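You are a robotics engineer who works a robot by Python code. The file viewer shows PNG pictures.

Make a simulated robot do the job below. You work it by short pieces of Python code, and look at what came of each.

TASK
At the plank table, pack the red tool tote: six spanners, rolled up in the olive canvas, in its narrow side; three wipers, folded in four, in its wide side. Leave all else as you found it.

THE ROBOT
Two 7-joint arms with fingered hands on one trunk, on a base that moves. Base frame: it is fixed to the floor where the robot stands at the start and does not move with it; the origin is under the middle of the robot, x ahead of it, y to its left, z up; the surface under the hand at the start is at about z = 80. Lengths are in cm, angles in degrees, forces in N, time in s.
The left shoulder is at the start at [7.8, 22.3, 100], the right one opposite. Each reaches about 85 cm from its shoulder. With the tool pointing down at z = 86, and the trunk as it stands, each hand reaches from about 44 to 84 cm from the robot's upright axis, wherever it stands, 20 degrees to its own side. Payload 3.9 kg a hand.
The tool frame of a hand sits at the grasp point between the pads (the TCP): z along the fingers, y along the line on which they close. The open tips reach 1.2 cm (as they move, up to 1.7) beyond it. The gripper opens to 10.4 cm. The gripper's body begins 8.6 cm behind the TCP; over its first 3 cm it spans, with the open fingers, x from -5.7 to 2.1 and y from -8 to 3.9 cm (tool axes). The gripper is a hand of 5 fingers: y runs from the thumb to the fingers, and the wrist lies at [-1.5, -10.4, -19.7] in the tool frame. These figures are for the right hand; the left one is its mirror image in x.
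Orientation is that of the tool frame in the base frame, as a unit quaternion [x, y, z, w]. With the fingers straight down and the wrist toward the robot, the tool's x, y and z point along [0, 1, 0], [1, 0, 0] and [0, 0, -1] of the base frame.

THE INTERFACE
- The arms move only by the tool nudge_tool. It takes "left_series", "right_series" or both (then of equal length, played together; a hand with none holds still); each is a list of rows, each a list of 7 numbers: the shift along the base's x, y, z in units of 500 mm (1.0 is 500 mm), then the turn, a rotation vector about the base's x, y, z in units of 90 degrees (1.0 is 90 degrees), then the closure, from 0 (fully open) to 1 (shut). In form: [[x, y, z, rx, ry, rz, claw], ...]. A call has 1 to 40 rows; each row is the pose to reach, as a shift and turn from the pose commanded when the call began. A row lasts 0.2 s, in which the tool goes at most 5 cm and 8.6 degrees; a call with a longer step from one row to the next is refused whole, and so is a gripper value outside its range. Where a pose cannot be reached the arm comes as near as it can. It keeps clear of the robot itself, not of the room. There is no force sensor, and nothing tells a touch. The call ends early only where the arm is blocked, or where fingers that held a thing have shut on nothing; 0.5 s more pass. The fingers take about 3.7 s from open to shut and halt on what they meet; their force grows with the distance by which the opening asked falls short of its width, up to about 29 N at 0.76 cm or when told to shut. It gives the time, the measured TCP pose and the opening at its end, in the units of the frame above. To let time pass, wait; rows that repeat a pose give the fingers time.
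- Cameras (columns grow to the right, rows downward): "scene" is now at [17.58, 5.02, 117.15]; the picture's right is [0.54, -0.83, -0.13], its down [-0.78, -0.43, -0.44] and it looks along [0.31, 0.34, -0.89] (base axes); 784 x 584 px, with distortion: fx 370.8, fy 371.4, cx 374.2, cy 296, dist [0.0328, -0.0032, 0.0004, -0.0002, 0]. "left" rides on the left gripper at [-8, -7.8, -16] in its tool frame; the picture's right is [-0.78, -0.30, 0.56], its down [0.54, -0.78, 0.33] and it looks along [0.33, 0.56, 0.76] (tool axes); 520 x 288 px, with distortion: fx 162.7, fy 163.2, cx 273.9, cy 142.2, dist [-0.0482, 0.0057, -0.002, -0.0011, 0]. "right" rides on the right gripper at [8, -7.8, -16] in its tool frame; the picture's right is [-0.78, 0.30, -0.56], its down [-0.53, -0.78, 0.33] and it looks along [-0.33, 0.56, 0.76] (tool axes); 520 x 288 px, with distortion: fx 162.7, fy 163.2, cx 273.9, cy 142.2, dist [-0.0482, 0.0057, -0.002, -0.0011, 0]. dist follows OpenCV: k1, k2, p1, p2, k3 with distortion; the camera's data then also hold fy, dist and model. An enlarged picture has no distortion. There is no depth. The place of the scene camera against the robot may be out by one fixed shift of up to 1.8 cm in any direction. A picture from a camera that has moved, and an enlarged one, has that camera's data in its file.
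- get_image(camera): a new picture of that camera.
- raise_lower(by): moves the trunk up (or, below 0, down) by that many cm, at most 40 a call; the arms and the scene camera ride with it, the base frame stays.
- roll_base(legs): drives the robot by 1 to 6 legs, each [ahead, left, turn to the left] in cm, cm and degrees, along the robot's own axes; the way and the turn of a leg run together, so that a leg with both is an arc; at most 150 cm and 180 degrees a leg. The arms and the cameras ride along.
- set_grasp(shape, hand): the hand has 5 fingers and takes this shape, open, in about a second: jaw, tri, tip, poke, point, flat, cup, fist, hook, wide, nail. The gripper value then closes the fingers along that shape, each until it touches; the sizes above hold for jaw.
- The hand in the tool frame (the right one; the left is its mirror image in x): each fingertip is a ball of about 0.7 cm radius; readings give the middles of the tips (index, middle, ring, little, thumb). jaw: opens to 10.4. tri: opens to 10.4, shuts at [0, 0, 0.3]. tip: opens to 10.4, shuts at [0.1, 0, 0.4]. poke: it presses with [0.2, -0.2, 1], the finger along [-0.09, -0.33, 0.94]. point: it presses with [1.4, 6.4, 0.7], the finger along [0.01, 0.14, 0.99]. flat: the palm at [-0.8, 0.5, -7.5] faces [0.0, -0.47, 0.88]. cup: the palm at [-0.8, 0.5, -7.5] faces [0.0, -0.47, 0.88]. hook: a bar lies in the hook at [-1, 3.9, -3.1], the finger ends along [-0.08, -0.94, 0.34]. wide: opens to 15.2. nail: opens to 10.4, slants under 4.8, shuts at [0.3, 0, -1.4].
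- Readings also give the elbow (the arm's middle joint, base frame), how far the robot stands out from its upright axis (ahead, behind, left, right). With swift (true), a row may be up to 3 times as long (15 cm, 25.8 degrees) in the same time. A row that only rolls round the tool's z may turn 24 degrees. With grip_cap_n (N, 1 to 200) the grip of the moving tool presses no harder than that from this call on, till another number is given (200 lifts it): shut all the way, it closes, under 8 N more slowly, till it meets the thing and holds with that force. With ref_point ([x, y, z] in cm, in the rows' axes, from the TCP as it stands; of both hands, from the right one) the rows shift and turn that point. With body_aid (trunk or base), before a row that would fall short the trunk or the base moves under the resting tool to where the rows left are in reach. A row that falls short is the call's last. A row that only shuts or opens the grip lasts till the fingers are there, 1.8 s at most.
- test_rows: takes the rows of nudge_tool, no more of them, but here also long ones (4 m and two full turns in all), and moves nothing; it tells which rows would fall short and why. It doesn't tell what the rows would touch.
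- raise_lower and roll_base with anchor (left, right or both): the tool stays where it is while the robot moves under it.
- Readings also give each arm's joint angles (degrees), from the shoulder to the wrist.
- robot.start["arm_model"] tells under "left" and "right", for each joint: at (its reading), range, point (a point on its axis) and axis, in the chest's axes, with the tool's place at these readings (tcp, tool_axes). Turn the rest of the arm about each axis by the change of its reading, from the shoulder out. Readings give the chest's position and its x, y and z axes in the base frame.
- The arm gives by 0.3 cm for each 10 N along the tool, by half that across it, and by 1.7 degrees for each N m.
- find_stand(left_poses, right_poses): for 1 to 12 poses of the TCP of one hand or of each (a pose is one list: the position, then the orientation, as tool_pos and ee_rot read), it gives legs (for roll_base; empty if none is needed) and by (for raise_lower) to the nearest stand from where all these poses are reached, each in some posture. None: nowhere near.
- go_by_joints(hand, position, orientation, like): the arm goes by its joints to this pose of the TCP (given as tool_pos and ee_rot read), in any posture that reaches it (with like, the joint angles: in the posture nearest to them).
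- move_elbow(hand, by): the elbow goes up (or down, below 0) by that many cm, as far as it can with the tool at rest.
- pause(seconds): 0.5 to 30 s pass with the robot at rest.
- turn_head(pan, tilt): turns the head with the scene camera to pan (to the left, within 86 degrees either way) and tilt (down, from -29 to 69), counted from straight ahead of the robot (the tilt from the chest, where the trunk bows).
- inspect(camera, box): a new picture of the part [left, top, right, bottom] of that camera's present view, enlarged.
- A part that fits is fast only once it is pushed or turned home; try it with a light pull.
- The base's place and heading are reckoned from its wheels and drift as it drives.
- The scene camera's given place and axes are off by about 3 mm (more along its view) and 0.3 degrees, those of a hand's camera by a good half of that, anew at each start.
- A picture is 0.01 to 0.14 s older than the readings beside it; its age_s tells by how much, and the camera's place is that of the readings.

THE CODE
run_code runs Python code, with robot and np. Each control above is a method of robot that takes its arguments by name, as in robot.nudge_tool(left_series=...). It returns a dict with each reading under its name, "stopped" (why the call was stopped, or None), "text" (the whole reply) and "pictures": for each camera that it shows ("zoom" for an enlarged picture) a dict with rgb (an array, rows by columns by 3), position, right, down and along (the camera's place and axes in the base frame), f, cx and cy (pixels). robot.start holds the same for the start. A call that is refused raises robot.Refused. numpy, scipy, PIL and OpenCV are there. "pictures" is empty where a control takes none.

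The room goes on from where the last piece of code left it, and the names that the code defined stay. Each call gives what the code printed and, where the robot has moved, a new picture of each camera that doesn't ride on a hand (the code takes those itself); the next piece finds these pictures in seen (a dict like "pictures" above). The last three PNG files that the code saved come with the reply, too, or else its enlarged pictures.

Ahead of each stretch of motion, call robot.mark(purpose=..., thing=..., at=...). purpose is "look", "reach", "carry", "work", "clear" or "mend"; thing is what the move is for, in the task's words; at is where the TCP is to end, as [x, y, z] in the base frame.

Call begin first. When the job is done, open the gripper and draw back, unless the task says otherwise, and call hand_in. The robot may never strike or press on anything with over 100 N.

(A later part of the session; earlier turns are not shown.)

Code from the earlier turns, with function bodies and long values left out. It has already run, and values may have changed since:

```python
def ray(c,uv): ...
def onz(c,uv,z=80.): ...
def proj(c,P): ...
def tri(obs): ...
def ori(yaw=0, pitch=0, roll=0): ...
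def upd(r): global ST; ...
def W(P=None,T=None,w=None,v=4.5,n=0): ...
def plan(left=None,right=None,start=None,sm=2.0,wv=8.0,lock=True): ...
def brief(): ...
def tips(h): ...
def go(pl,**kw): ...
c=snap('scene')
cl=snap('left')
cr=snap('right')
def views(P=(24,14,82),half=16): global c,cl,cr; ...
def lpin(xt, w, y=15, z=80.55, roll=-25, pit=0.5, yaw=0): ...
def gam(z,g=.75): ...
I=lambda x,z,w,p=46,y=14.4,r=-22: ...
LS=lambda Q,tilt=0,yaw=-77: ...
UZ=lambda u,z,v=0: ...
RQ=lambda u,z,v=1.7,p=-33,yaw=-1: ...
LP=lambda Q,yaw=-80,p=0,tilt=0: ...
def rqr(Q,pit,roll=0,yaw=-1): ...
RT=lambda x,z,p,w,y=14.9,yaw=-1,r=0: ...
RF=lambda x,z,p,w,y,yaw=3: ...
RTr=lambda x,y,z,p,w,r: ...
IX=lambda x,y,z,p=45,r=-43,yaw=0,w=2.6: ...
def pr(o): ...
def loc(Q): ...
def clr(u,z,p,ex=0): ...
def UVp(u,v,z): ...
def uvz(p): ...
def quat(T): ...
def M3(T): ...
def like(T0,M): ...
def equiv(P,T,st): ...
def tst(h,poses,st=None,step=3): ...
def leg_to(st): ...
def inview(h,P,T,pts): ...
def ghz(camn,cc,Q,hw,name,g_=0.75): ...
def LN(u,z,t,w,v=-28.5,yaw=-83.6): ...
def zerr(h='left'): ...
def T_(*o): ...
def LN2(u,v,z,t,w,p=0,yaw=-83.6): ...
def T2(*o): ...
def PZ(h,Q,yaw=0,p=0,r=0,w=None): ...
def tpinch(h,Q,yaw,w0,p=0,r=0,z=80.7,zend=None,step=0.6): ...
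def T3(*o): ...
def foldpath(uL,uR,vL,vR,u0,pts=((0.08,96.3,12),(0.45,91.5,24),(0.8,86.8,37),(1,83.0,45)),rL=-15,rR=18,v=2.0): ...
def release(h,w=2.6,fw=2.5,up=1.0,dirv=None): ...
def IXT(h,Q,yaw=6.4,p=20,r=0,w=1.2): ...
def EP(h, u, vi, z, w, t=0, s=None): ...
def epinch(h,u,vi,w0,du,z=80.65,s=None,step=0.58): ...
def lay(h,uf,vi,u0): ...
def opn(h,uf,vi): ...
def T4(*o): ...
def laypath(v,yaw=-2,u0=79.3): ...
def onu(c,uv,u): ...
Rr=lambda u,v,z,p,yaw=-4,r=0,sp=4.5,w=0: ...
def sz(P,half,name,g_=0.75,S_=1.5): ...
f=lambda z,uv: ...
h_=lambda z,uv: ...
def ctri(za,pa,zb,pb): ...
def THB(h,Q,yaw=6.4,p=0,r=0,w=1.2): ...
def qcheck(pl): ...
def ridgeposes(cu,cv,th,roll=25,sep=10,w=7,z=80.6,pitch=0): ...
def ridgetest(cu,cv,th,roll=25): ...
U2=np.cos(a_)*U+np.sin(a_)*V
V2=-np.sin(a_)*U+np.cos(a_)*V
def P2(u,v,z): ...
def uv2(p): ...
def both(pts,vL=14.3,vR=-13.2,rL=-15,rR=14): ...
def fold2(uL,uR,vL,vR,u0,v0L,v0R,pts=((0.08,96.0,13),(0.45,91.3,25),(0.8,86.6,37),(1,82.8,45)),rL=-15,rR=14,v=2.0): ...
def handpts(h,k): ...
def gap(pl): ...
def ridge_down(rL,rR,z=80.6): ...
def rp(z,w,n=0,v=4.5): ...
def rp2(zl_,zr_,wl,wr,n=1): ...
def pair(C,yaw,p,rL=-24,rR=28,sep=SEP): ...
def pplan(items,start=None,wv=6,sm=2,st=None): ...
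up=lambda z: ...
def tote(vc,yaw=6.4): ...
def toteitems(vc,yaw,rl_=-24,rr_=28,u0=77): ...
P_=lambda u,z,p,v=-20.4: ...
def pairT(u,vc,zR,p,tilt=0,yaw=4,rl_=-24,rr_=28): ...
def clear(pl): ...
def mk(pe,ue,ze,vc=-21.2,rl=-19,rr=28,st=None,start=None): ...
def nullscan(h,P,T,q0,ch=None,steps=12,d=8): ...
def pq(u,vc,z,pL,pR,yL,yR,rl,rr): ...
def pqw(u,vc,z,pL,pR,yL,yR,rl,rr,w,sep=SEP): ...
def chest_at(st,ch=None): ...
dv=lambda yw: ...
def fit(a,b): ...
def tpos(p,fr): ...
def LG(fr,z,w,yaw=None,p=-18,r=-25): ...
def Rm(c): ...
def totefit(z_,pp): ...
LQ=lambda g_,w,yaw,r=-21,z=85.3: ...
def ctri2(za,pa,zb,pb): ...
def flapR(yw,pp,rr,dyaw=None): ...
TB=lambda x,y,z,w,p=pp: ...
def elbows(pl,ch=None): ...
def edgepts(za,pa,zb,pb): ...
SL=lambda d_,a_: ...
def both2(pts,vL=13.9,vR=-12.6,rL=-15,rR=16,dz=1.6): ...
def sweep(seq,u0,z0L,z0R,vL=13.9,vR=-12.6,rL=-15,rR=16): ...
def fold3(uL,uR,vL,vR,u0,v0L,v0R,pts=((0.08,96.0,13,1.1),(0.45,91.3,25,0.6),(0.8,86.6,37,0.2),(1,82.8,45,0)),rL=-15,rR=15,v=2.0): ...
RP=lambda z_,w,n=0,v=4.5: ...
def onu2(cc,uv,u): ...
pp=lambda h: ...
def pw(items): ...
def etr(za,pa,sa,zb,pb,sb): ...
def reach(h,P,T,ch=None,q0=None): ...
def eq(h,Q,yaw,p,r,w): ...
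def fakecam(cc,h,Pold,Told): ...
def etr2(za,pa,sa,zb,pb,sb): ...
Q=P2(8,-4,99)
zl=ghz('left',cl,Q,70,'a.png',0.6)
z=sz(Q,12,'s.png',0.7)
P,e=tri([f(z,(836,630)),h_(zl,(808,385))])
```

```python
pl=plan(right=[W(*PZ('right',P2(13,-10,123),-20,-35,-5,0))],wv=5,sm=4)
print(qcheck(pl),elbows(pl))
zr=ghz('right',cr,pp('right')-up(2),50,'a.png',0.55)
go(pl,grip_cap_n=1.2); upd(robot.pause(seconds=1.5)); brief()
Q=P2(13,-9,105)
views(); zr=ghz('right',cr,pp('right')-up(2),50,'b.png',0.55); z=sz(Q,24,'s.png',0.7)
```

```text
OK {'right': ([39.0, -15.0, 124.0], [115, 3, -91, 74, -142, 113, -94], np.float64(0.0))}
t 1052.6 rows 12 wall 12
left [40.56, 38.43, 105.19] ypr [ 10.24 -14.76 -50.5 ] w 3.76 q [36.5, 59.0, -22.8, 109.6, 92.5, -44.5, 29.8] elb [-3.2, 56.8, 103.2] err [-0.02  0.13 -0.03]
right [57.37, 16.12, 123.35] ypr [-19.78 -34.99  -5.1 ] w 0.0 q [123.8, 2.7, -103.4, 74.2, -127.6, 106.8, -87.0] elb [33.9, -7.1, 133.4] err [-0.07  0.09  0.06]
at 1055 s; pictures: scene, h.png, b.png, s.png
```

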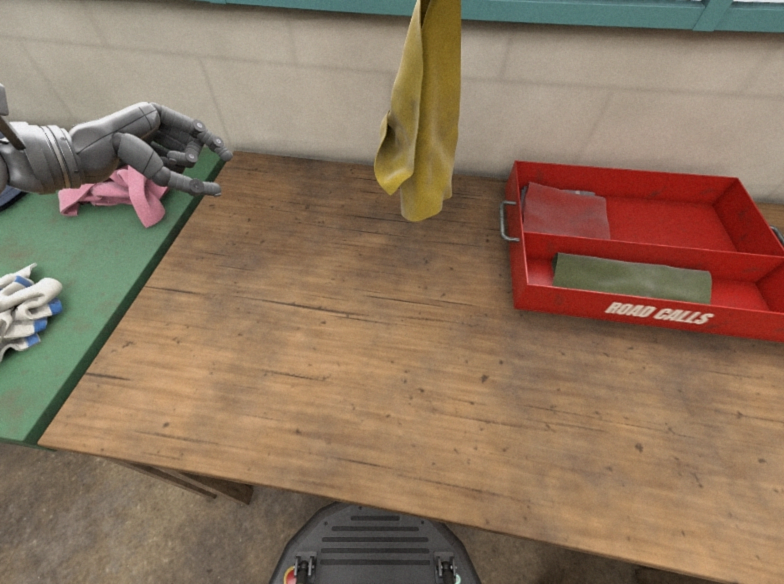

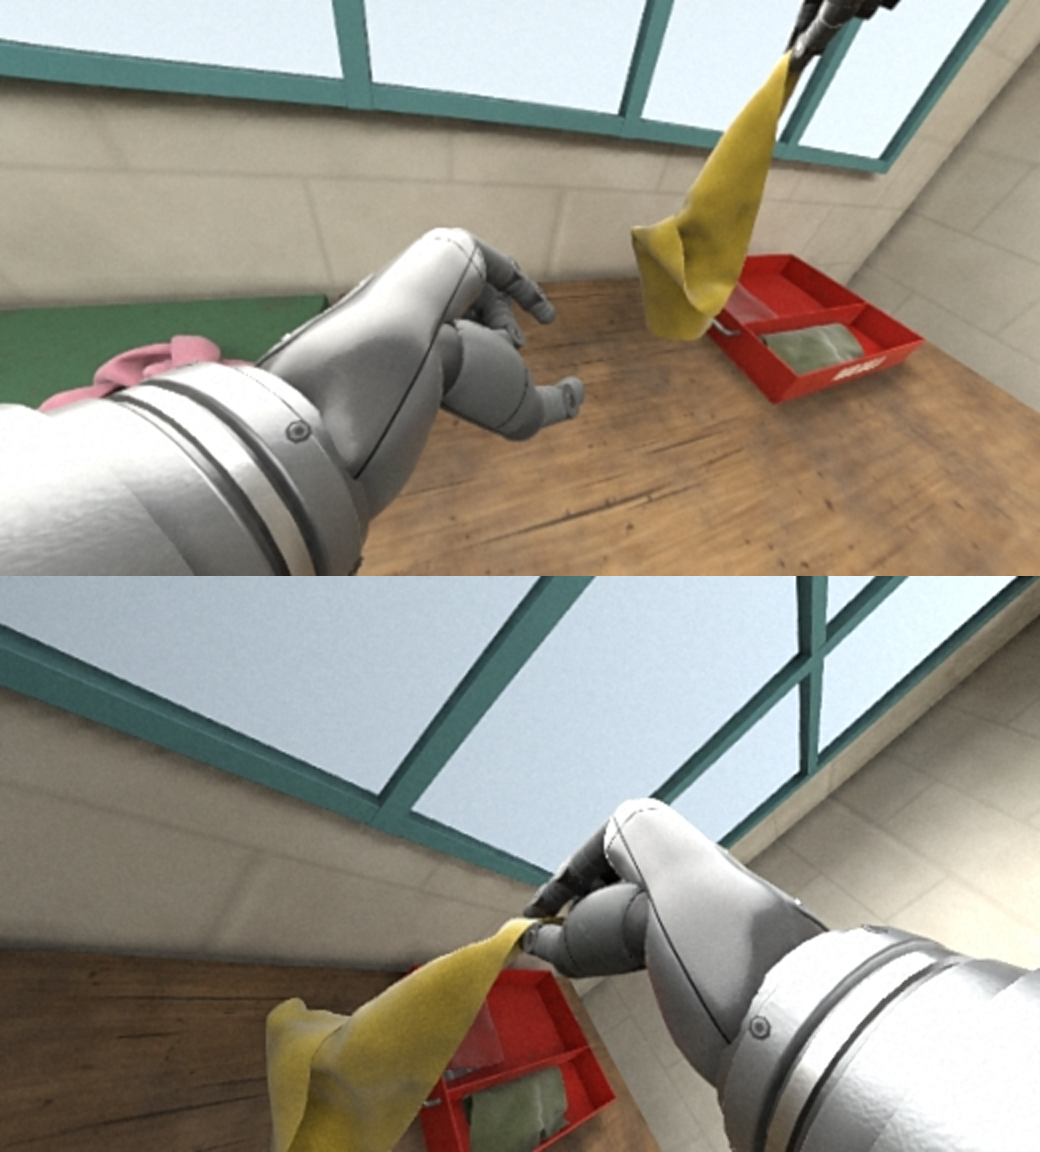

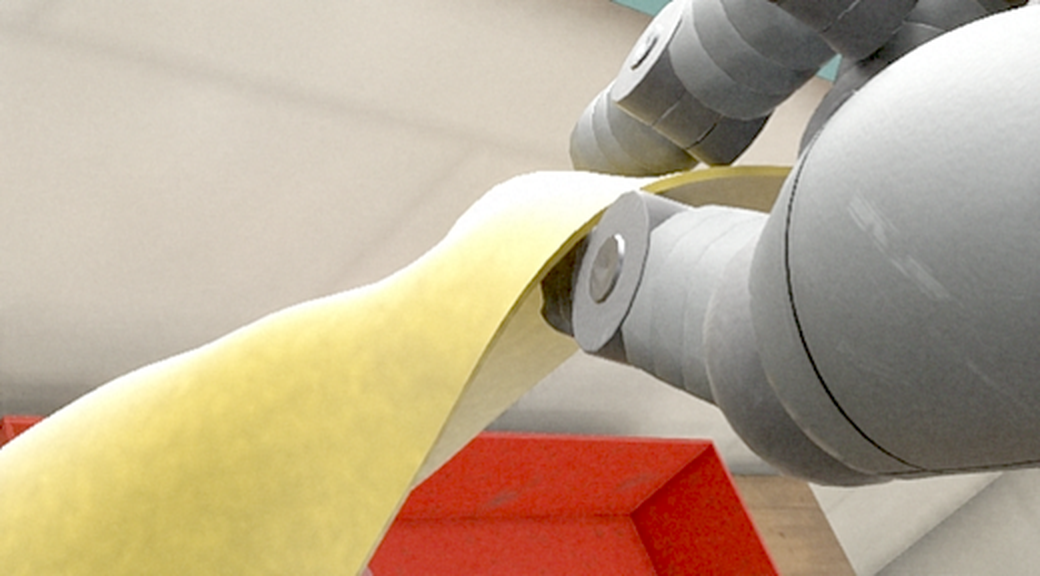

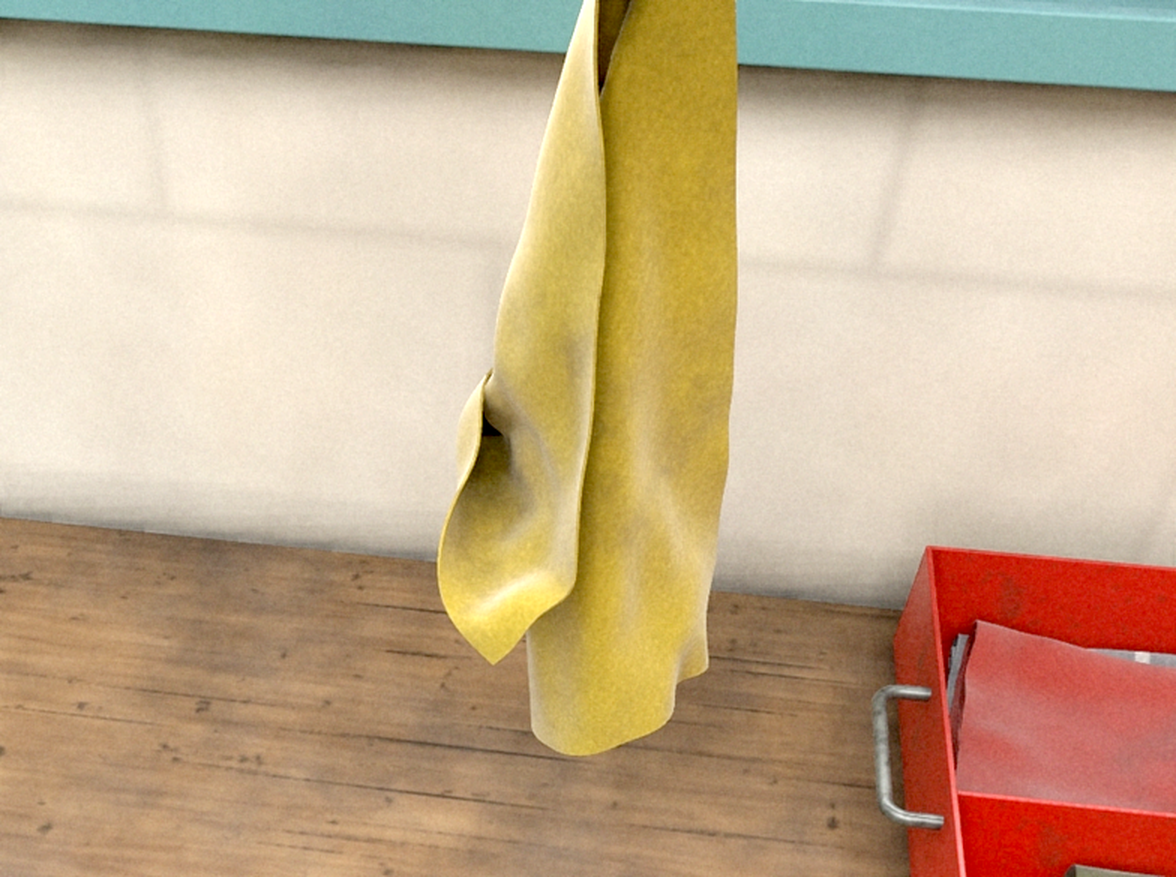

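```python
Q=P2(8,-5,99)
zl=ghz('left',cl,Q,44,'a.png',0.6); z=sz(Q,7,'s.png',0.7); zr=ghz('right',cr,Q,60,'b.png',0.55); print(proj(cr,Q))
```

```text
[145.17 313.52]
at 1055 s; pictures: a.png, s.png, b.png
```

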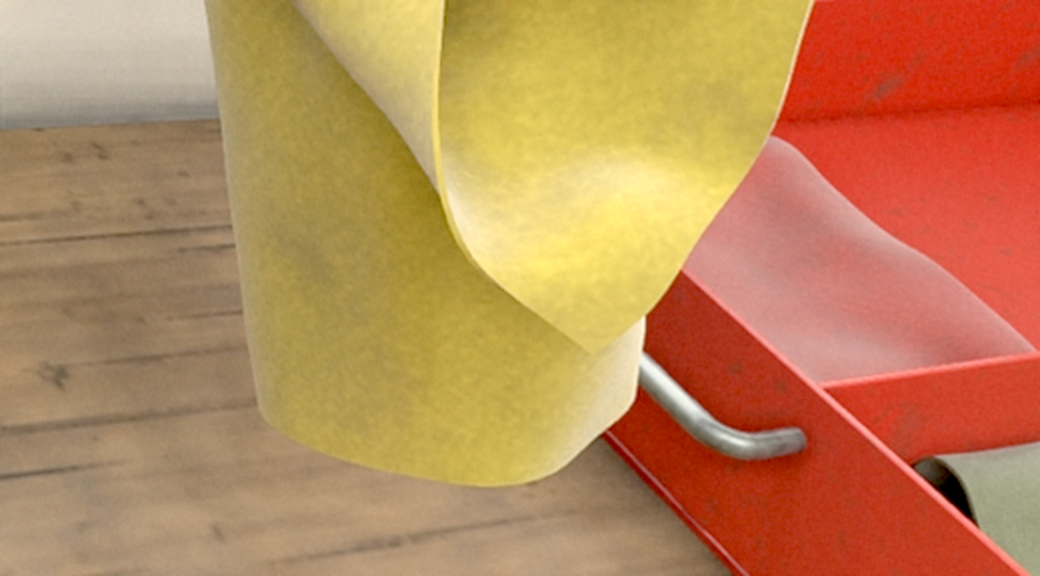

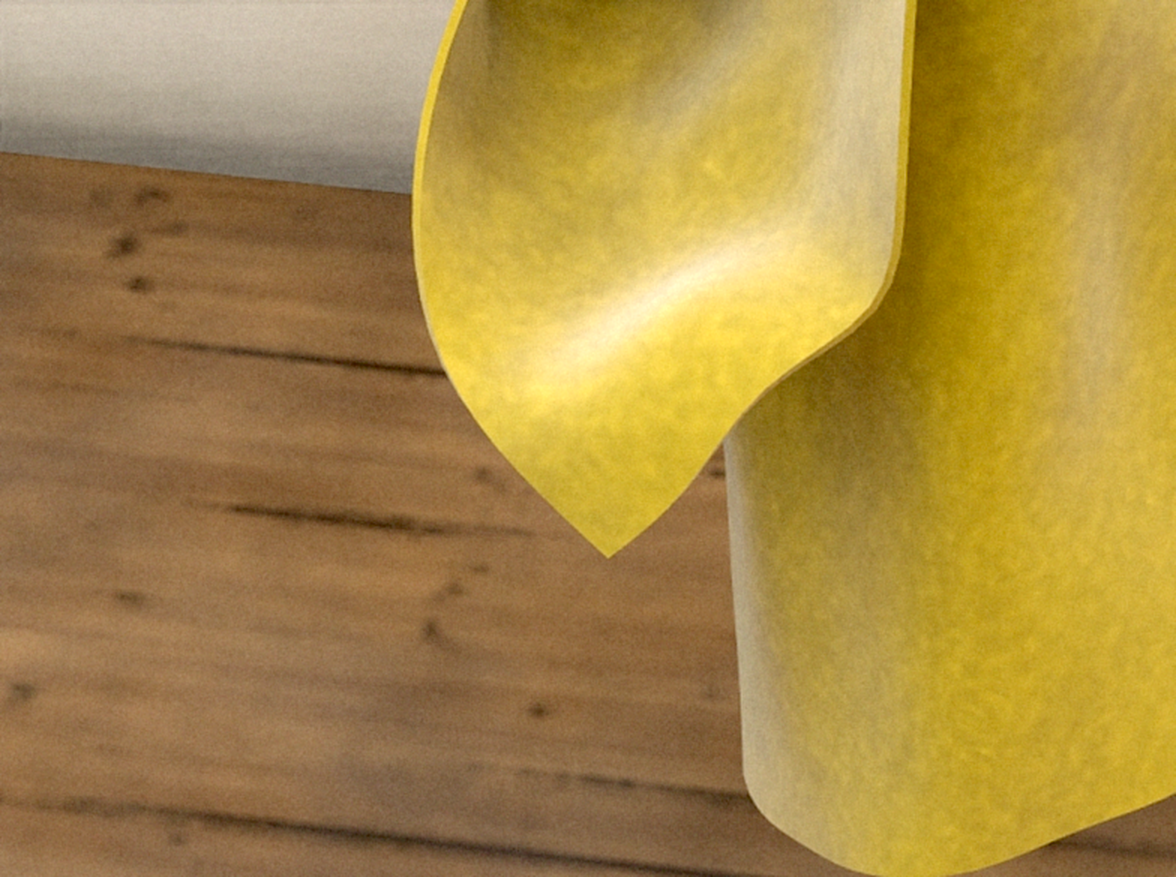

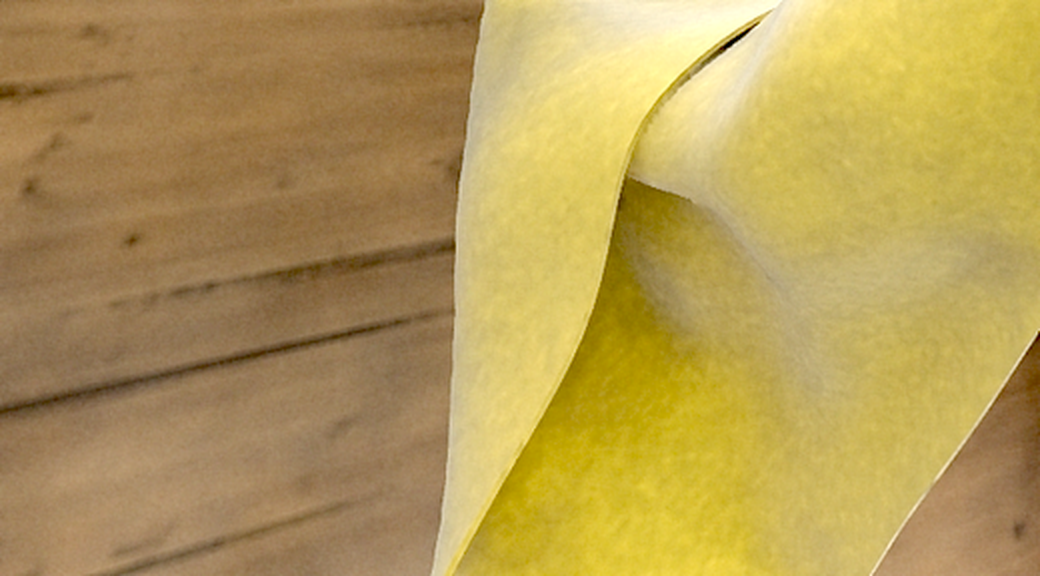

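```python
B,e=tri([f(z,(608,557)),h_(zl,(592,353))]); print('B',uv2(B),np.round(e,2),np.linalg.norm(B-pp('right')))
print('AB');Ea=etr2(z,[(680,495),(735,422),(800,365),(878,300),(902,200),(910,60)],1.5,zl,[(592,353),(645,315),(680,270),(720,210),(770,140),(795,70),(815,0)],2)
print('BC');Eb=etr2(z,[(555,502),(490,440),(440,355),(417,220),(435,80)],1.5,zl,[(592,353),(540,315),(490,278),(455,235),(438,170),(436,100),(445,0)],2)
```

```text
B [ 6.14 -5.13 98.87] [0. 0.] 25.553472408193674
AB
(680, 495) [ 6.01 -5.92 99.87] 0.0 [649. 309.]
(735, 422) [  6.16  -6.51 100.78] 0.0 [686. 261.]
(800, 365) [  6.45  -7.22 101.33] 0.01 [712. 223.]
(878, 300) [  6.76  -8.06 101.97] 0.0 [743. 178.]
(902, 200) [  6.85  -8.23 103.21] 0.0 [777. 121.]
(910, 60) [  7.17  -8.2  104.73] 0.0 [803.  42.]
BC
(555, 502) [ 6.69 -4.51 99.22] 0.0 [555. 326.]
(490, 440) [ 7.24 -3.75 99.67] 0.0 [516. 297.]
(440, 355) [  8.15  -3.16 100.17] 0.0 [469. 252.]
(417, 220) [  9.22  -2.88 101.24] 0.0 [439. 174.]
(435, 80) [ 10.14  -3.08 102.45] 0.0 [437.  92.]
at 1055 s; pictures: none, as the robot has not moved
```

```python
for pos in ((11,-16,129),(13,-19,129),(9,-19,129)):
  for yw,p,rl in ((-68,-35,18),(-68,-35,5),(-75,-30,15),(-80,-25,15)):
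    pl=plan(right=[W(*PZ('right',P2(*pos),yw,p,rl,0))]); print(pos,yw,p,rl,elbows(pl)['right'][1:])
for pos in ((10,-7,107),(10,-10,107)):
  for yw,p,rl in ((66,-30,-70),(66,-25,-60),(56,-25,-65),(76,-20,-60),(60,-15,-70)):
    pl=plan(left=[W(*PZ('left',P2(*pos),yw,p,rl,4))]); print(pos,yw,p,rl,elbows(pl))
print('table front edge', [uvz(onz(c,p,79.8)) for p in ((45,447),(250,487),(480,527))], [np.round(onz(c,p,79.8),1) for p in ((45,447),(250,487),(480,527))])
```

```text
(11, -16, 129) -68 -35 18 ([136, -10, -131, 53, -100, 113, -65], np.float64(0.0))
(11, -16, 129) -68 -35 5 ([132, -19, -145, 34, -88, 113, -82], np.float64(1.1))
(11, -16, 129) -75 -30 15 ([133, -18, -145, 35, -84, 113, -72], np.float64(0.4))
(11, -16, 129) -80 -25 15 ([127, -21, -145, 19, -86, 113, -78], np.float64(2.6))
(13, -19, 129) -68 -35 18 ([132, -6, -126, 52, -109, 113, -68], np.float64(0.0))
(13, -19, 129) -68 -35 5 ([123, -20, -145, 18, -97, 113, -92], np.float64(0.1))
(13, -19, 129) -75 -30 15 ([129, -16, -140, 29, -93, 113, -76], np.float64(0.0))
(13, -19, 129) -80 -25 15 ([128, -17, -145, 23, -86, 113, -76], np.float64(1.0))
(9, -19, 129) -68 -35 18 ([141, -4, -130, 65, -98, 113, -60], np.float64(0.0))
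(9, -19, 129) -68 -35 5 ([138, -14, -145, 48, -85, 113, -76], np.float64(0.3))
(9, -19, 129) -75 -30 15 ([140, -12, -142, 50, -83, 113, -65], np.float64(0.0))
(9, -19, 129) -80 -25 15 ([139, -12, -145, 46, -77, 113, -64], np.float64(0.7))
(10, -7, 107) 66 -30 -70 {'left': ([10.0, 28.0, 88.0], [28, -7, -38, 107, -48, -56, 96], np.float64(0.0))}
(10, -7, 107) 66 -25 -60 {'left': ([13.0, 36.0, 92.0], [42, -2, -48, 107, -37, -80, 99], np.float64(0.0))}
(10, -7, 107) 56 -25 -65 {'left': ([12.0, 32.0, 90.0], [35, 1, -39, 111, -28, -62, 93], np.float64(0.0))}
(10, -7, 107) 76 -20 -60 {'left': ([13.0, 38.0, 93.0], [46, -6, -51, 101, -41, -92, 107], np.float64(0.0))}
(10, -7, 107) 60 -15 -70 {'left': ([12.0, 32.0, 90.0], [34, -1, -38, 111, -27, -66, 101], np.float64(0.0))}
(10, -10, 107) 66 -30 -70 {'left': ([10.0, 30.0, 88.0], [29, -10, -40, 103, -51, -57, 99], np.float64(0.0))}
(10, -10, 107) 66 -25 -60 {'left': ([14.0, 34.0, 92.0], [43, -6, -50, 102, -39, -81, 101], np.float64(0.0))}
(10, -10, 107) 56 -25 -65 {'left': ([13.0, 31.0, 90.0], [36, -3, -42, 107, -31, -63, 95], np.float64(0.0))}
(10, -10, 107) 76 -20 -60 {'left': ([14.0, 36.0, 93.0], [47, -10, -53, 96, -42, -93, 109], np.float64(0.0))}
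(10, -10, 107) 60 -15 -70 {'left': ([12.0, 34.0, 90.0], [35, -5, -41, 107, -31, -66, 103], np.float64(0.0))}
table front edge [array([13.8 , 54.16, 79.8 ]), array([13.85, 24.88, 79.8 ]), array([14.89, -4.7 , 79.8 ])] [array([ 7.7, 55.4, 79.8]), array([11. , 26.3, 79.8]), array([15.3, -3. , 79.8])]
at 1055 s; pictures: none, as the robot has not moved
```

```python
R=[W(*PZ('right',P2(12,-18,128),-70,-33,17,0),v=1.2)]
L=[W(*PZ('left',P2(2,-4,105),62,-22,-57,4))]
pl=plan(left=L,right=R,wv=5,sm=4)
print(len(pl['left']),qcheck(pl),elbows(pl),min(gap(pl)))
robot.mark(purpose='mend',thing='yellow wiper',at=list(map(float,P2(12,-10.5,106))))
go(pl,grip_cap_n=1.5); upd(robot.pause(seconds=1.5)); brief()
Q=P2(11,-10,106)
views(); zl=ghz('left',cl,Q,70,'a.png',0.6); z=sz(Q,13,'s.png',0.7)
```

```text
15 OK {'left': ([11.0, 34.0, 90.0], [35, 6, -51, 125, -34, -90, 96], np.float64(0.0)), 'right': ([34.0, -7.0, 133.0], [134, -9, -131, 50, -100, 113, -66], np.float64(0.0))} 14.5
t 1058.2 rows 15 wall 13
left [45.03, 18.68, 105.22] ypr [ 61.76 -22.09 -56.99] w 3.99 q [35.5, 6.2, -52.0, 125.8, -33.3, -90.7, 96.9] elb [11.5, 34.4, 90.0] err [-0.05  0.02  0.04]
right [58.76, 8.16, 128.33] ypr [-69.94 -32.86  16.84] w 0.0 q [132.1, -7.6, -126.3, 49.8, -104.6, 115.4, -66.4] elb [29.7, -2.6, 136.4] err [-0.    0.05  0.05]
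at 1060 s; pictures: scene, h.png, a.png, s.png
```

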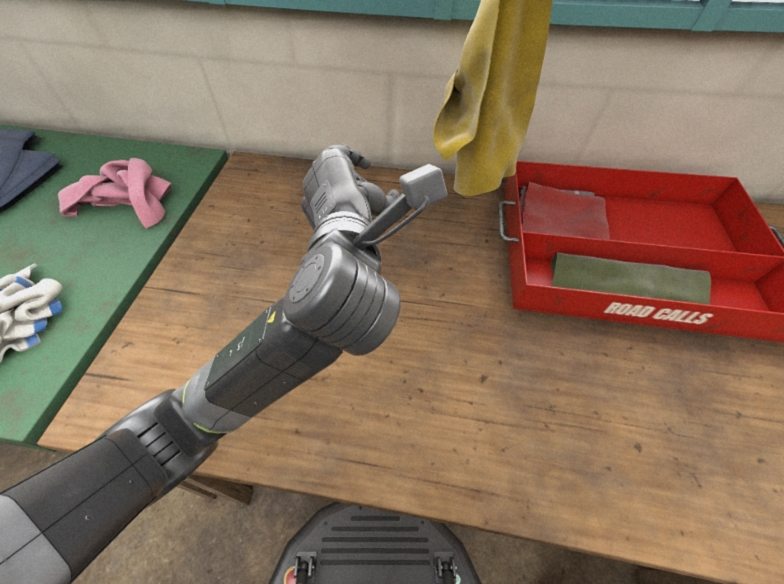

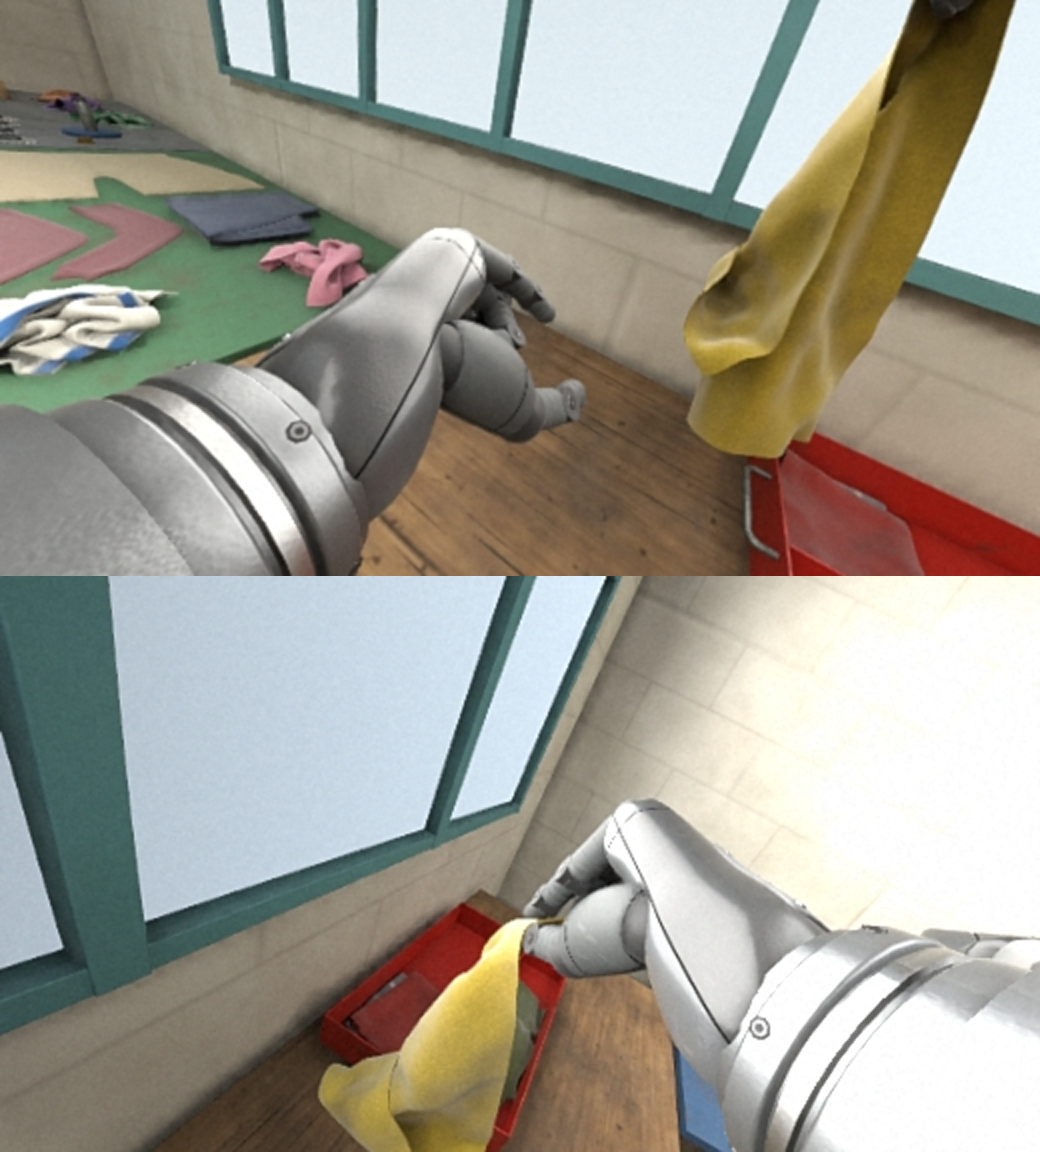

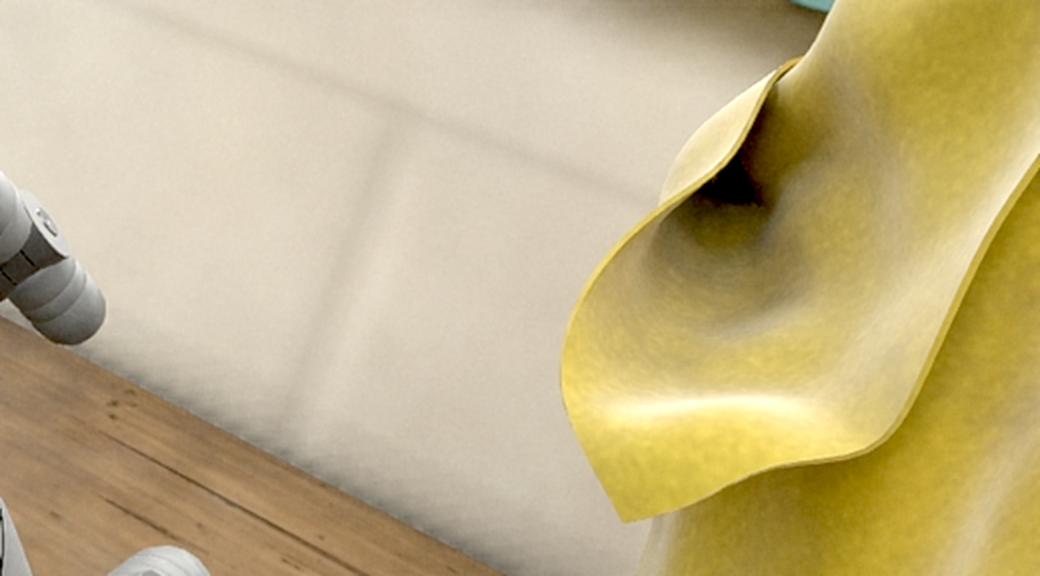

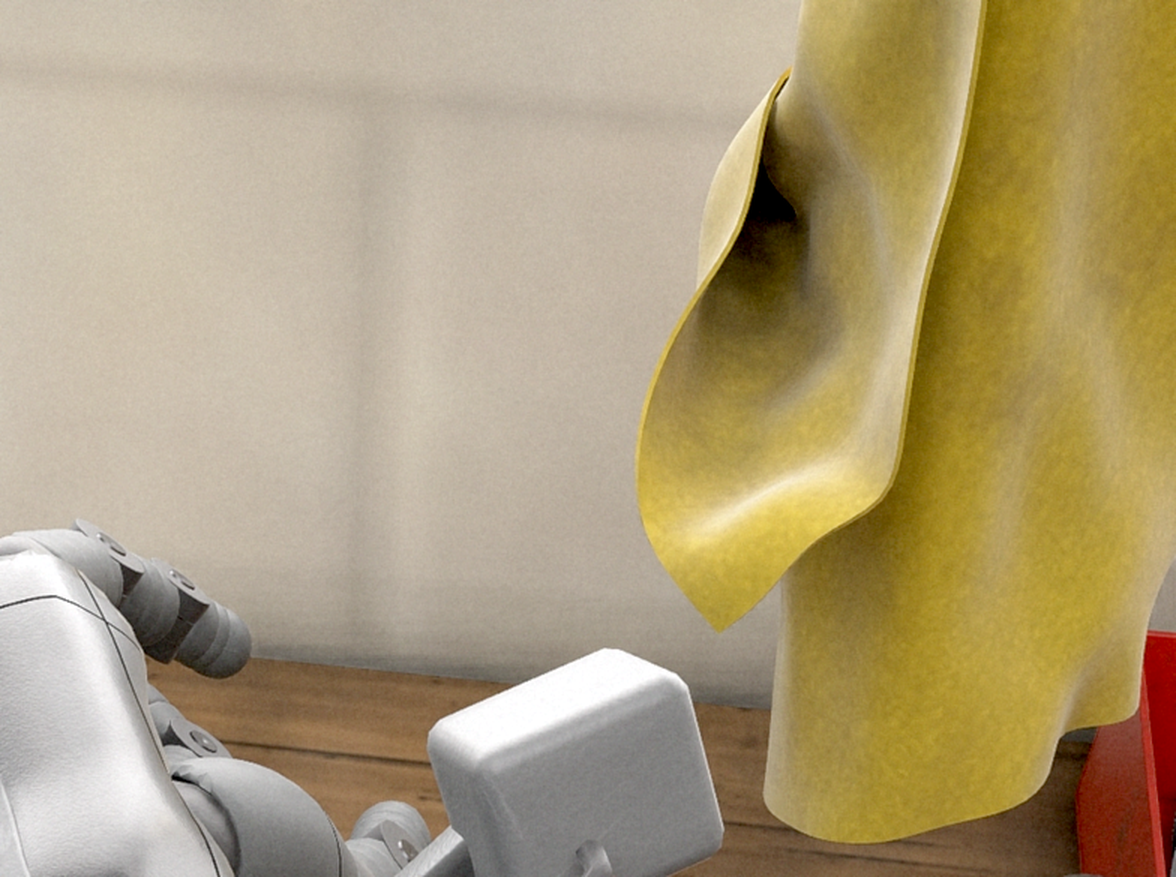

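```python
B,e=tri([f(z,(722,632)),h_(zl,(626,521))]); print('B',uv2(B),np.round(e,2),np.linalg.norm(B-pp('right')))
print(uv2(np.array(z['position'])),uv2(np.array(zl['position'])))
print('AB');Ea=etr2(z,[(770,590),(812,545),(860,515),(890,487),(905,420),(925,300)],1.5,zl,[(626,521),(700,498),(770,469),(850,457),(890,435),(925,370),(975,260),(1035,160)],2)
print('BC');Eb=etr2(z,[(690,598),(660,560),(641,500),(641,430),(680,325)],1.5,zl,[(626,521),(595,468),(568,415),(561,370),(575,315),(620,245),(680,195),(740,150)],2)
a=Ea[2]-B;a/=np.linalg.norm(a);b=Eb[2]-B;b/=np.linalg.norm(b);n=np.cross(a,b);n/=np.linalg.norm(n)
v2=lambda x:np.round([x@U2,x@V2,x[2]],2); print(v2(a),v2(b),a@b,v2(n))
```

```text
B [  4.93 -12.38 105.26] [0.06 0.06] 24.468469994633388
[-36.87  -3.49 134.18] [-13.86  -6.66 116.61]
AB
(770, 590) [ -3.87 -11.13 112.17] 0.0 [883. 439.]
(812, 545) [ -1.34 -12.28 111.35] 0.0 [900. 417.]
(860, 515) [  2.44 -14.   109.54] 0.0 [893. 430.]
(890, 487) [  5.   -15.14 108.54] 0.0 [896. 424.]
(905, 420) [  5.51 -15.27 109.63] 0.0 [933. 353.]
(925, 300) [  5.96 -15.25 111.74] 0.0 [997. 223.]
BC
(690, 598) [  5.61 -11.7  105.65] 0.0 [592. 463.]
(660, 560) [  5.96 -11.01 106.31] 0.0 [567. 408.]
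(641, 500) [ -2.41  -9.09 112.84] 0.0 [649. 221.]
(641, 430) [  3.99 -10.09 110.25] 0.14 [619. 246.]
(680, 325) [ 15.52 -12.45 106.1 ] 0.1 [619. 246.]
[-0.48 -0.31  0.82] [-0.66  0.3   0.69] 0.7884969946305237 [-0.74 -0.36 -0.57]
at 1060 s; pictures: none, as the robot has not moved
```

```python
zr=ghz('right',cr,P2(9,-14,106),90,'b.png',0.6)
p0=np.array(z['position']); r0=ray(z,(722/1.5,632/1.5))[0]
for t in (49,51,53,55,57): 
    P=p0+t*r0; print(t,uv2(P),np.round(proj(cr,P)),np.round(proj(zr,P)*2),np.round(proj(zl,P)*2),round(np.linalg.norm(P-pp('right')),1))
```

```text
49 [  2.85 -11.9  106.75] [259. 326.] [718. 785.] [642. 509.] 23.9
51 [  4.48 -12.25 105.63] [247. 321.] [651. 757.] [627. 513.] 24.3
53 [  6.1  -12.59 104.51] [236. 317.] [588. 731.] [616. 516.] 24.8
55 [  7.72 -12.93 103.39] [225. 313.] [528. 706.] [606. 518.] 25.5
57 [  9.34 -13.28 102.28] [215. 309.] [472. 683.] [597. 520.] 26.3
at 1060 s; pictures: b.png
```

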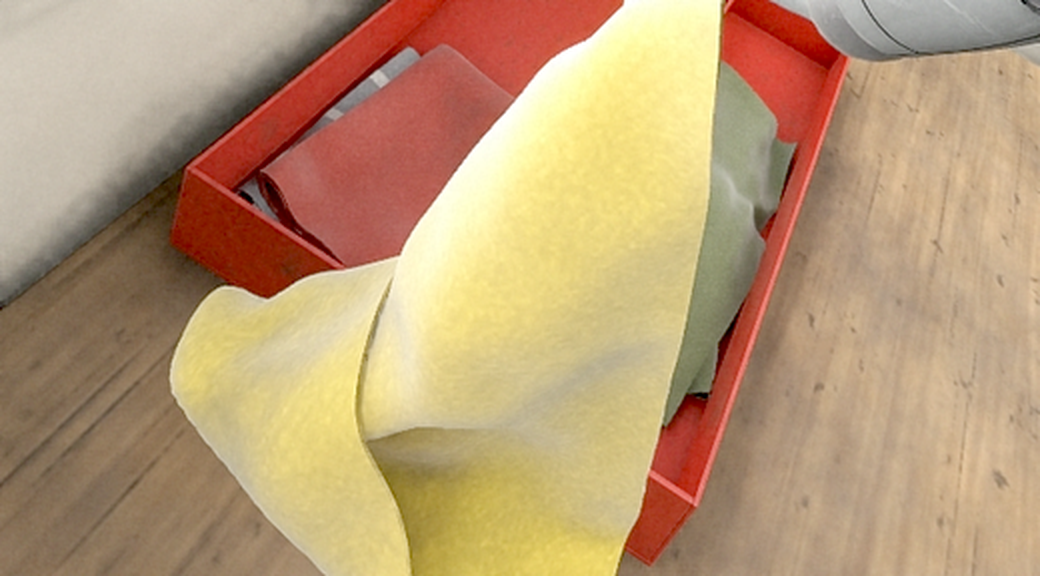

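```python
print('AB');Ea=etr2(zr,[(708,200),(685,330),(660,440),(640,510),(620,572)],2,z,[(1000,-150),(985,0),(960,170),(925,300),(905,420),(890,487),(860,515),(812,545)],1.5)
print('BC');Eb=etr2(zr,[(385,295),(362,360),(358,425),(380,470),(405,530),(412,572)],2,z,[(790,70),(765,125),(750,190),(735,235),(680,325),(641,430),(641,500),(660,560)],1.5)
```

```text
AB
(708, 200) [  9.79 -16.7  118.45] 1.16 [1000. -150.]
(685, 330) [  9.01 -15.76 116.86] 0.01 [993. -76.]
(660, 440) [  7.87 -15.82 112.09] 0.0 [944. 230.]
(640, 510) [  7.19 -15.73 108.77] 0.0 [906. 415.]
(620, 572) [  6.85 -15.12 106.73] 0.0 [857. 517.]
BC
(385, 295) [ 16.43 -15.1  111.84] 1.18 [790.  70.]
(362, 360) [ 16.16 -14.44 111.57] 0.46 [790.  70.]
(358, 425) [ 15.44 -13.77 111.29] 0.0 [781.  89.]
(380, 470) [ 14.43 -13.33 110.77] 0.0 [762. 138.]
(405, 530) [ 13.19 -12.91 109.66] 0.0 [740. 220.]
(412, 572) [ 12.57 -12.46 109.04] 0.01 [717. 264.]
at 1060 s; pictures: none, as the robot has not moved
```

```python
B=P2(6.9,-12.7,104.0); F=P2(8.1,-12.9,106.3)
for yw,p,rl in ((46,-55,-25),(56,-55,-35),(60,-62,-38),(46,-65,-25),(36,-60,-15),(70,-50,-45),(60,-45,-35)):
    P,T,w=PZ('left',F,yw,p,rl,3.6); M=M3(T)
    pl=plan(left=[W(P,T,w)]); print(yw,p,rl,'y',v2(M[:,1]),'z',v2(M[:,2]),elbows(pl)['left'],'wrist',np.round(P+M@np.array([1.5,-10.4,-19.7])))
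```

```text
46 -55 -25 y [0.5  0.28 0.82] z [ 0.85 -0.   -0.52] ([12.0, 34.0, 90.0], [53, -6, -68, 95, -46, -91, 80], np.float64(0.0)) wrist [ 33.   4. 108.]
56 -55 -35 y [0.44 0.37 0.82] z [ 0.88 -0.01 -0.47] ([12.0, 34.0, 90.0], [52, -7, -68, 93, -51, -91, 86], np.float64(0.0)) wrist [ 33.   3. 107.]
60 -62 -38 y [0.34 0.32 0.88] z [ 0.93  0.03 -0.37] ([12.0, 34.0, 90.0], [51, -6, -71, 90, -58, -90, 89], np.float64(0.0)) wrist [ 33.   3. 104.]
46 -65 -25 y [0.37 0.21 0.91] z [ 0.92  0.04 -0.38] ([12.0, 34.0, 90.0], [53, -4, -72, 92, -55, -88, 83], np.float64(0.0)) wrist [ 33.   4. 104.]
36 -60 -15 y [0.47 0.17 0.87] z [ 0.87  0.04 -0.48] ([12.0, 34.0, 90.0], [54, -4, -71, 95, -47, -89, 77], np.float64(0.0)) wrist [ 32.   4. 107.]
70 -50 -45 y [0.38 0.52 0.77] z [ 0.89  0.02 -0.45] ([12.0, 34.0, 90.0], [51, -12, -66, 88, -55, -95, 93], np.float64(0.0)) wrist [ 34.   1. 107.]
60 -45 -35 y [0.51 0.49 0.71] z [ 0.82 -0.02 -0.58] ([12.0, 34.0, 90.0], [52, -11, -63, 91, -46, -97, 86], np.float64(0.0)) wrist [ 34.   2. 110.]
at 1060 s; pictures: none, as the robot has not moved
```

```python
yw,p,rl=60,-58,-38
z_prev,zl_prev=z,zl
pl=plan(left=[W(*THB('left',P2(3.0,-12.9,102.6),yw,p,rl,3.6),v=2.5)])
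print(qcheck(pl),elbows(pl),clear(pl))
go(pl); brief(); print([uv2(t) for t in tips('left')])
views(); zl=ghz('left',cl,B+up(1.5),60,'a.png',0.6); print(uv2(np.array(cl['position'])),proj(zl,B)*2)
```

```text
OK {'left': ([12.0, 34.0, 90.0], [47, -5, -73, 98, -59, -95, 86], np.float64(0.0))} {}
t 1062.7 rows 7 wall 9
left [49.23, 11.47, 104.89] ypr [ 60.12 -57.98 -38.41] w 3.76 q [52.6, -3.6, -77.9, 98.6, -53.5, -100.6, 89.8] elb [19.3, 30.5, 96.2] err [-0.03  0.07  0.03]
right [58.78, 8.1, 128.32] ypr [-69.94 -32.86  16.84] w 0.0 q [132.1, -7.6, -126.3, 49.9, -104.6, 115.4, -66.4] elb [29.7, -2.6, 136.4] err [ 0.02 -0.01  0.04]
[array([  5.03, -11.02, 106.96]), array([ -0.91, -11.36, 106.25]), array([ -1.95,  -9.84, 105.78]), array([ -2.75,  -8.84, 105.5 ]), array([  2.96, -12.84, 102.59])]
[-12.53 -22.27 107.64] [542.   388.17]
at 1063 s; pictures: scene, h.png, a.png
```

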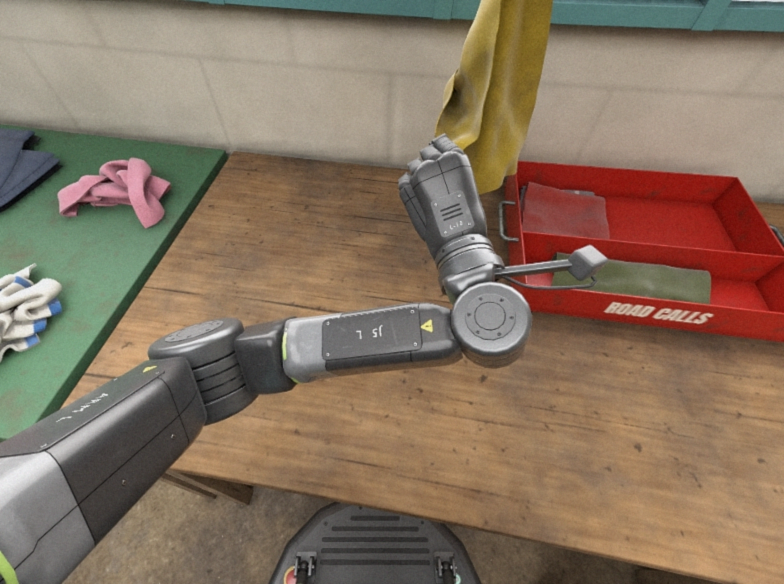

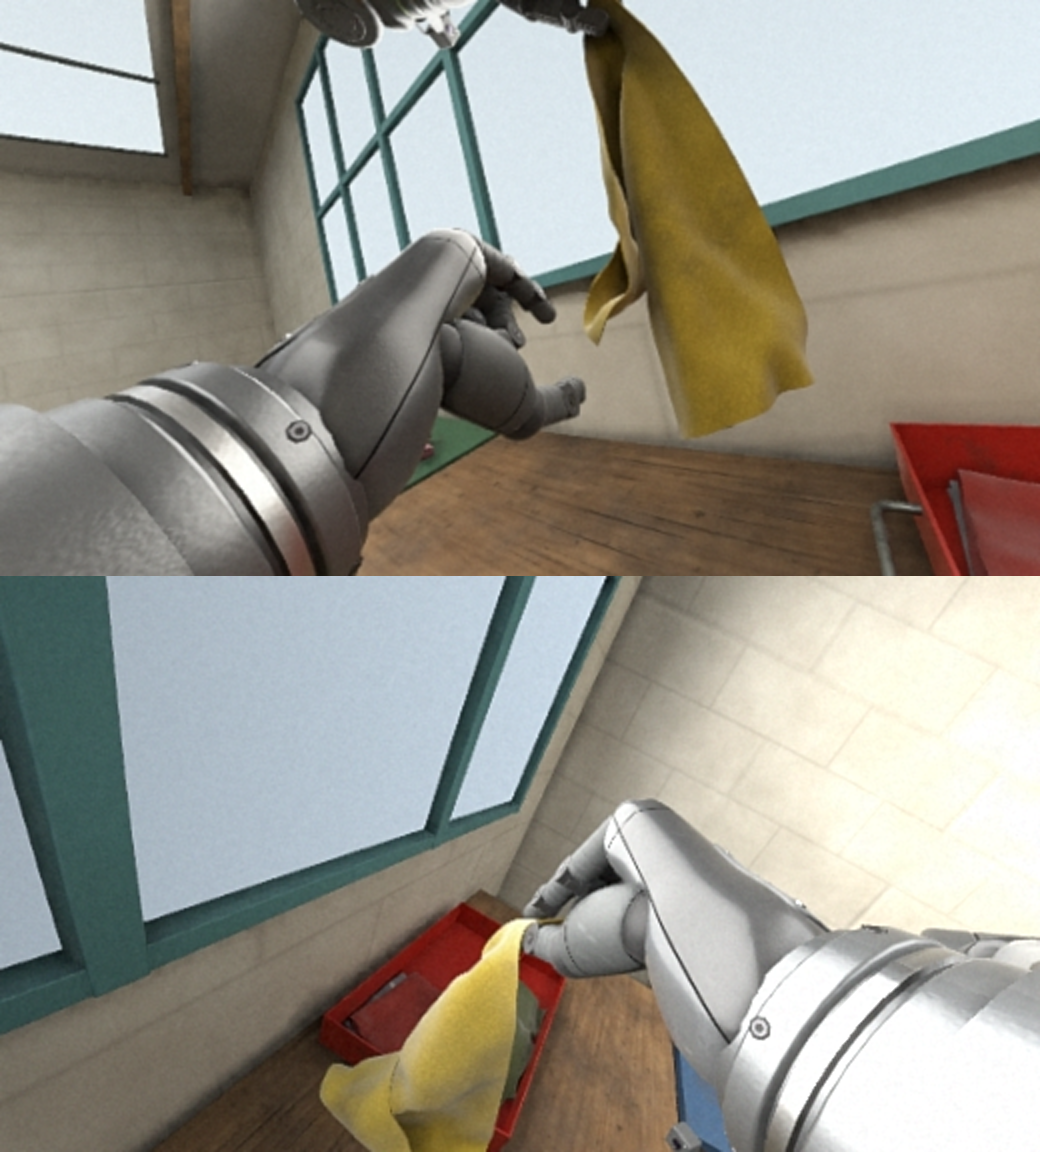

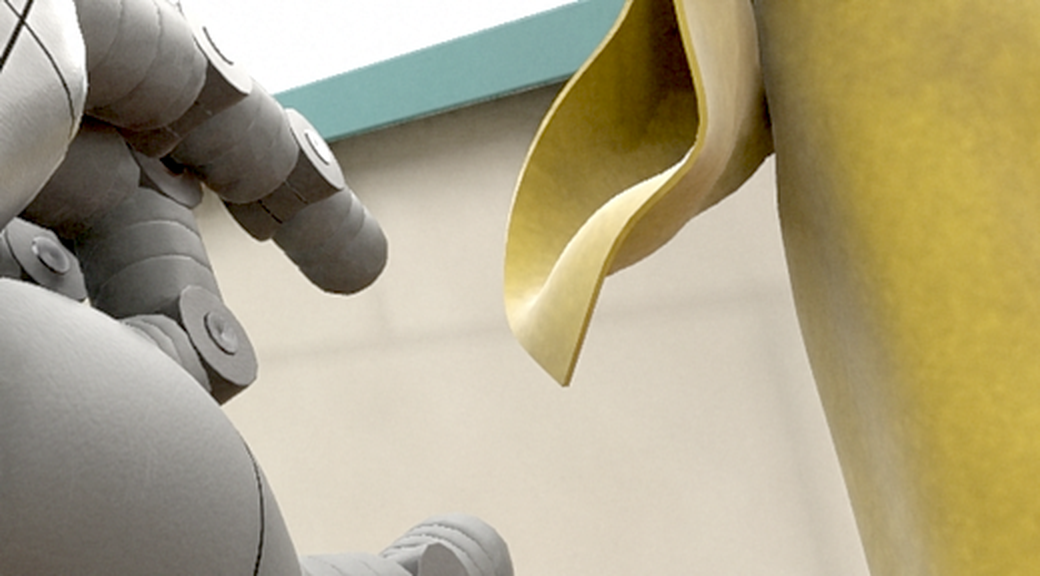

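```python
B,e=tri([f(z_prev,(722,632)),h_(zl_prev,(626,521)),h_(zl,(566,386))]); print('B',uv2(B),np.round(e,2),np.linalg.norm(B-pp('right')))
print('AB');Ea=etr2(zl_prev,[(700,498),(770,469),(850,457),(890,435),(925,370)],2,zl,[(568,385),(590,325),(610,262),(645,208),(690,165),(703,125),(697,70),(680,0)],2)
print('BC');Eb=etr2(zl_prev,[(595,468),(568,415),(561,370),(575,315),(620,245)],2,zl,[(564,386),(535,360),(510,330),(504,270),(512,200),(545,125),(590,62),(630,0)],2)
a=Ea[1]-B;a/=np.linalg.norm(a);b=Eb[1]-B;b/=np.linalg.norm(b);n=np.cross(a,b);n/=np.linalg.norm(n)
print(v2(a),v2(b),a@b,v2(n),uv2(B+1.8*(a+b)))
```

```text
B [  7.06 -12.96 103.9 ] [0.17 0.12 0.07] 25.106818644858098
AB
(700, 498) [  6.81 -13.91 105.09] 0.0 [595. 308.]
(770, 469) [  6.88 -14.69 106.1 ] 0.0 [629. 232.]
(850, 457) [  6.96 -15.7  106.82] 0.0 [685. 170.]
(890, 435) [  7.07 -16.09 107.42] 0.0 [703. 123.]
(925, 370) [  7.33 -16.11 108.65] 0.0 [690.  39.]
BC
(595, 468) [  7.56 -12.3  104.46] 0.0 [529. 353.]
(568, 415) [  8.44 -11.63 104.88] 0.0 [509. 322.]
(561, 370) [  9.25 -11.31 105.38] 0.0 [506. 287.]
(575, 315) [ 10.02 -11.25 106.31] 0.0 [509. 229.]
(620, 245) [ 11.13 -11.67 107.68] 0.01 [537. 144.]
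[-0.06 -0.62  0.78] [0.64 0.62 0.45] -0.06760054134191502 [-0.77  0.53  0.36] [  8.1  -12.96 106.13]
at 1063 s; pictures: none, as the robot has not moved
```

```python
F=P2(8.25,-13.0,106.15)
ws=[W(*THB('left',P2(7.5,-13.9,102.7),yw,p,rl,3.6),v=1.6),W(*PZ('left',F,yw,p,rl,3.2),v=0.9),W(*PZ('left',F,yw,p,rl,0))]
pl=plan(left=ws,sm=1.2); print(qcheck(pl),len(pl['left']))
go(pl,grip_cap_n=15); brief(); print([uv2(t) for t in tips('left')])
views(); zl=ghz('left',cl,F,60,'a.png',0.6)
```

```text
OK 12
t 1066.5 rows 12 wall 12
left [53.59, 11.67, 106.25] ypr [ 60.12 -57.98 -38.41] w 0.63 q [64.0, -4.1, -82.4, 90.7, -41.2, -101.5, 98.1] elb [22.8, 31.2, 101.5] err [-0.02  0.05 -0.05]
right [58.78, 8.1, 128.32] ypr [-69.94 -32.86  16.84] w 0.0 q [132.2, -7.5, -126.3, 49.9, -104.6, 115.5, -66.4] elb [29.7, -2.6, 136.4] err [ 0.02 -0.01  0.04]
[array([  8.39, -13.58, 106.7 ]), array([  2.62, -12.38, 107.93]), array([  1.65, -10.92, 107.39]), array([  0.85,  -9.97, 107.32]), array([  7.85, -13.36, 105.72])]
at 1067 s; pictures: scene, h.png, a.png
```

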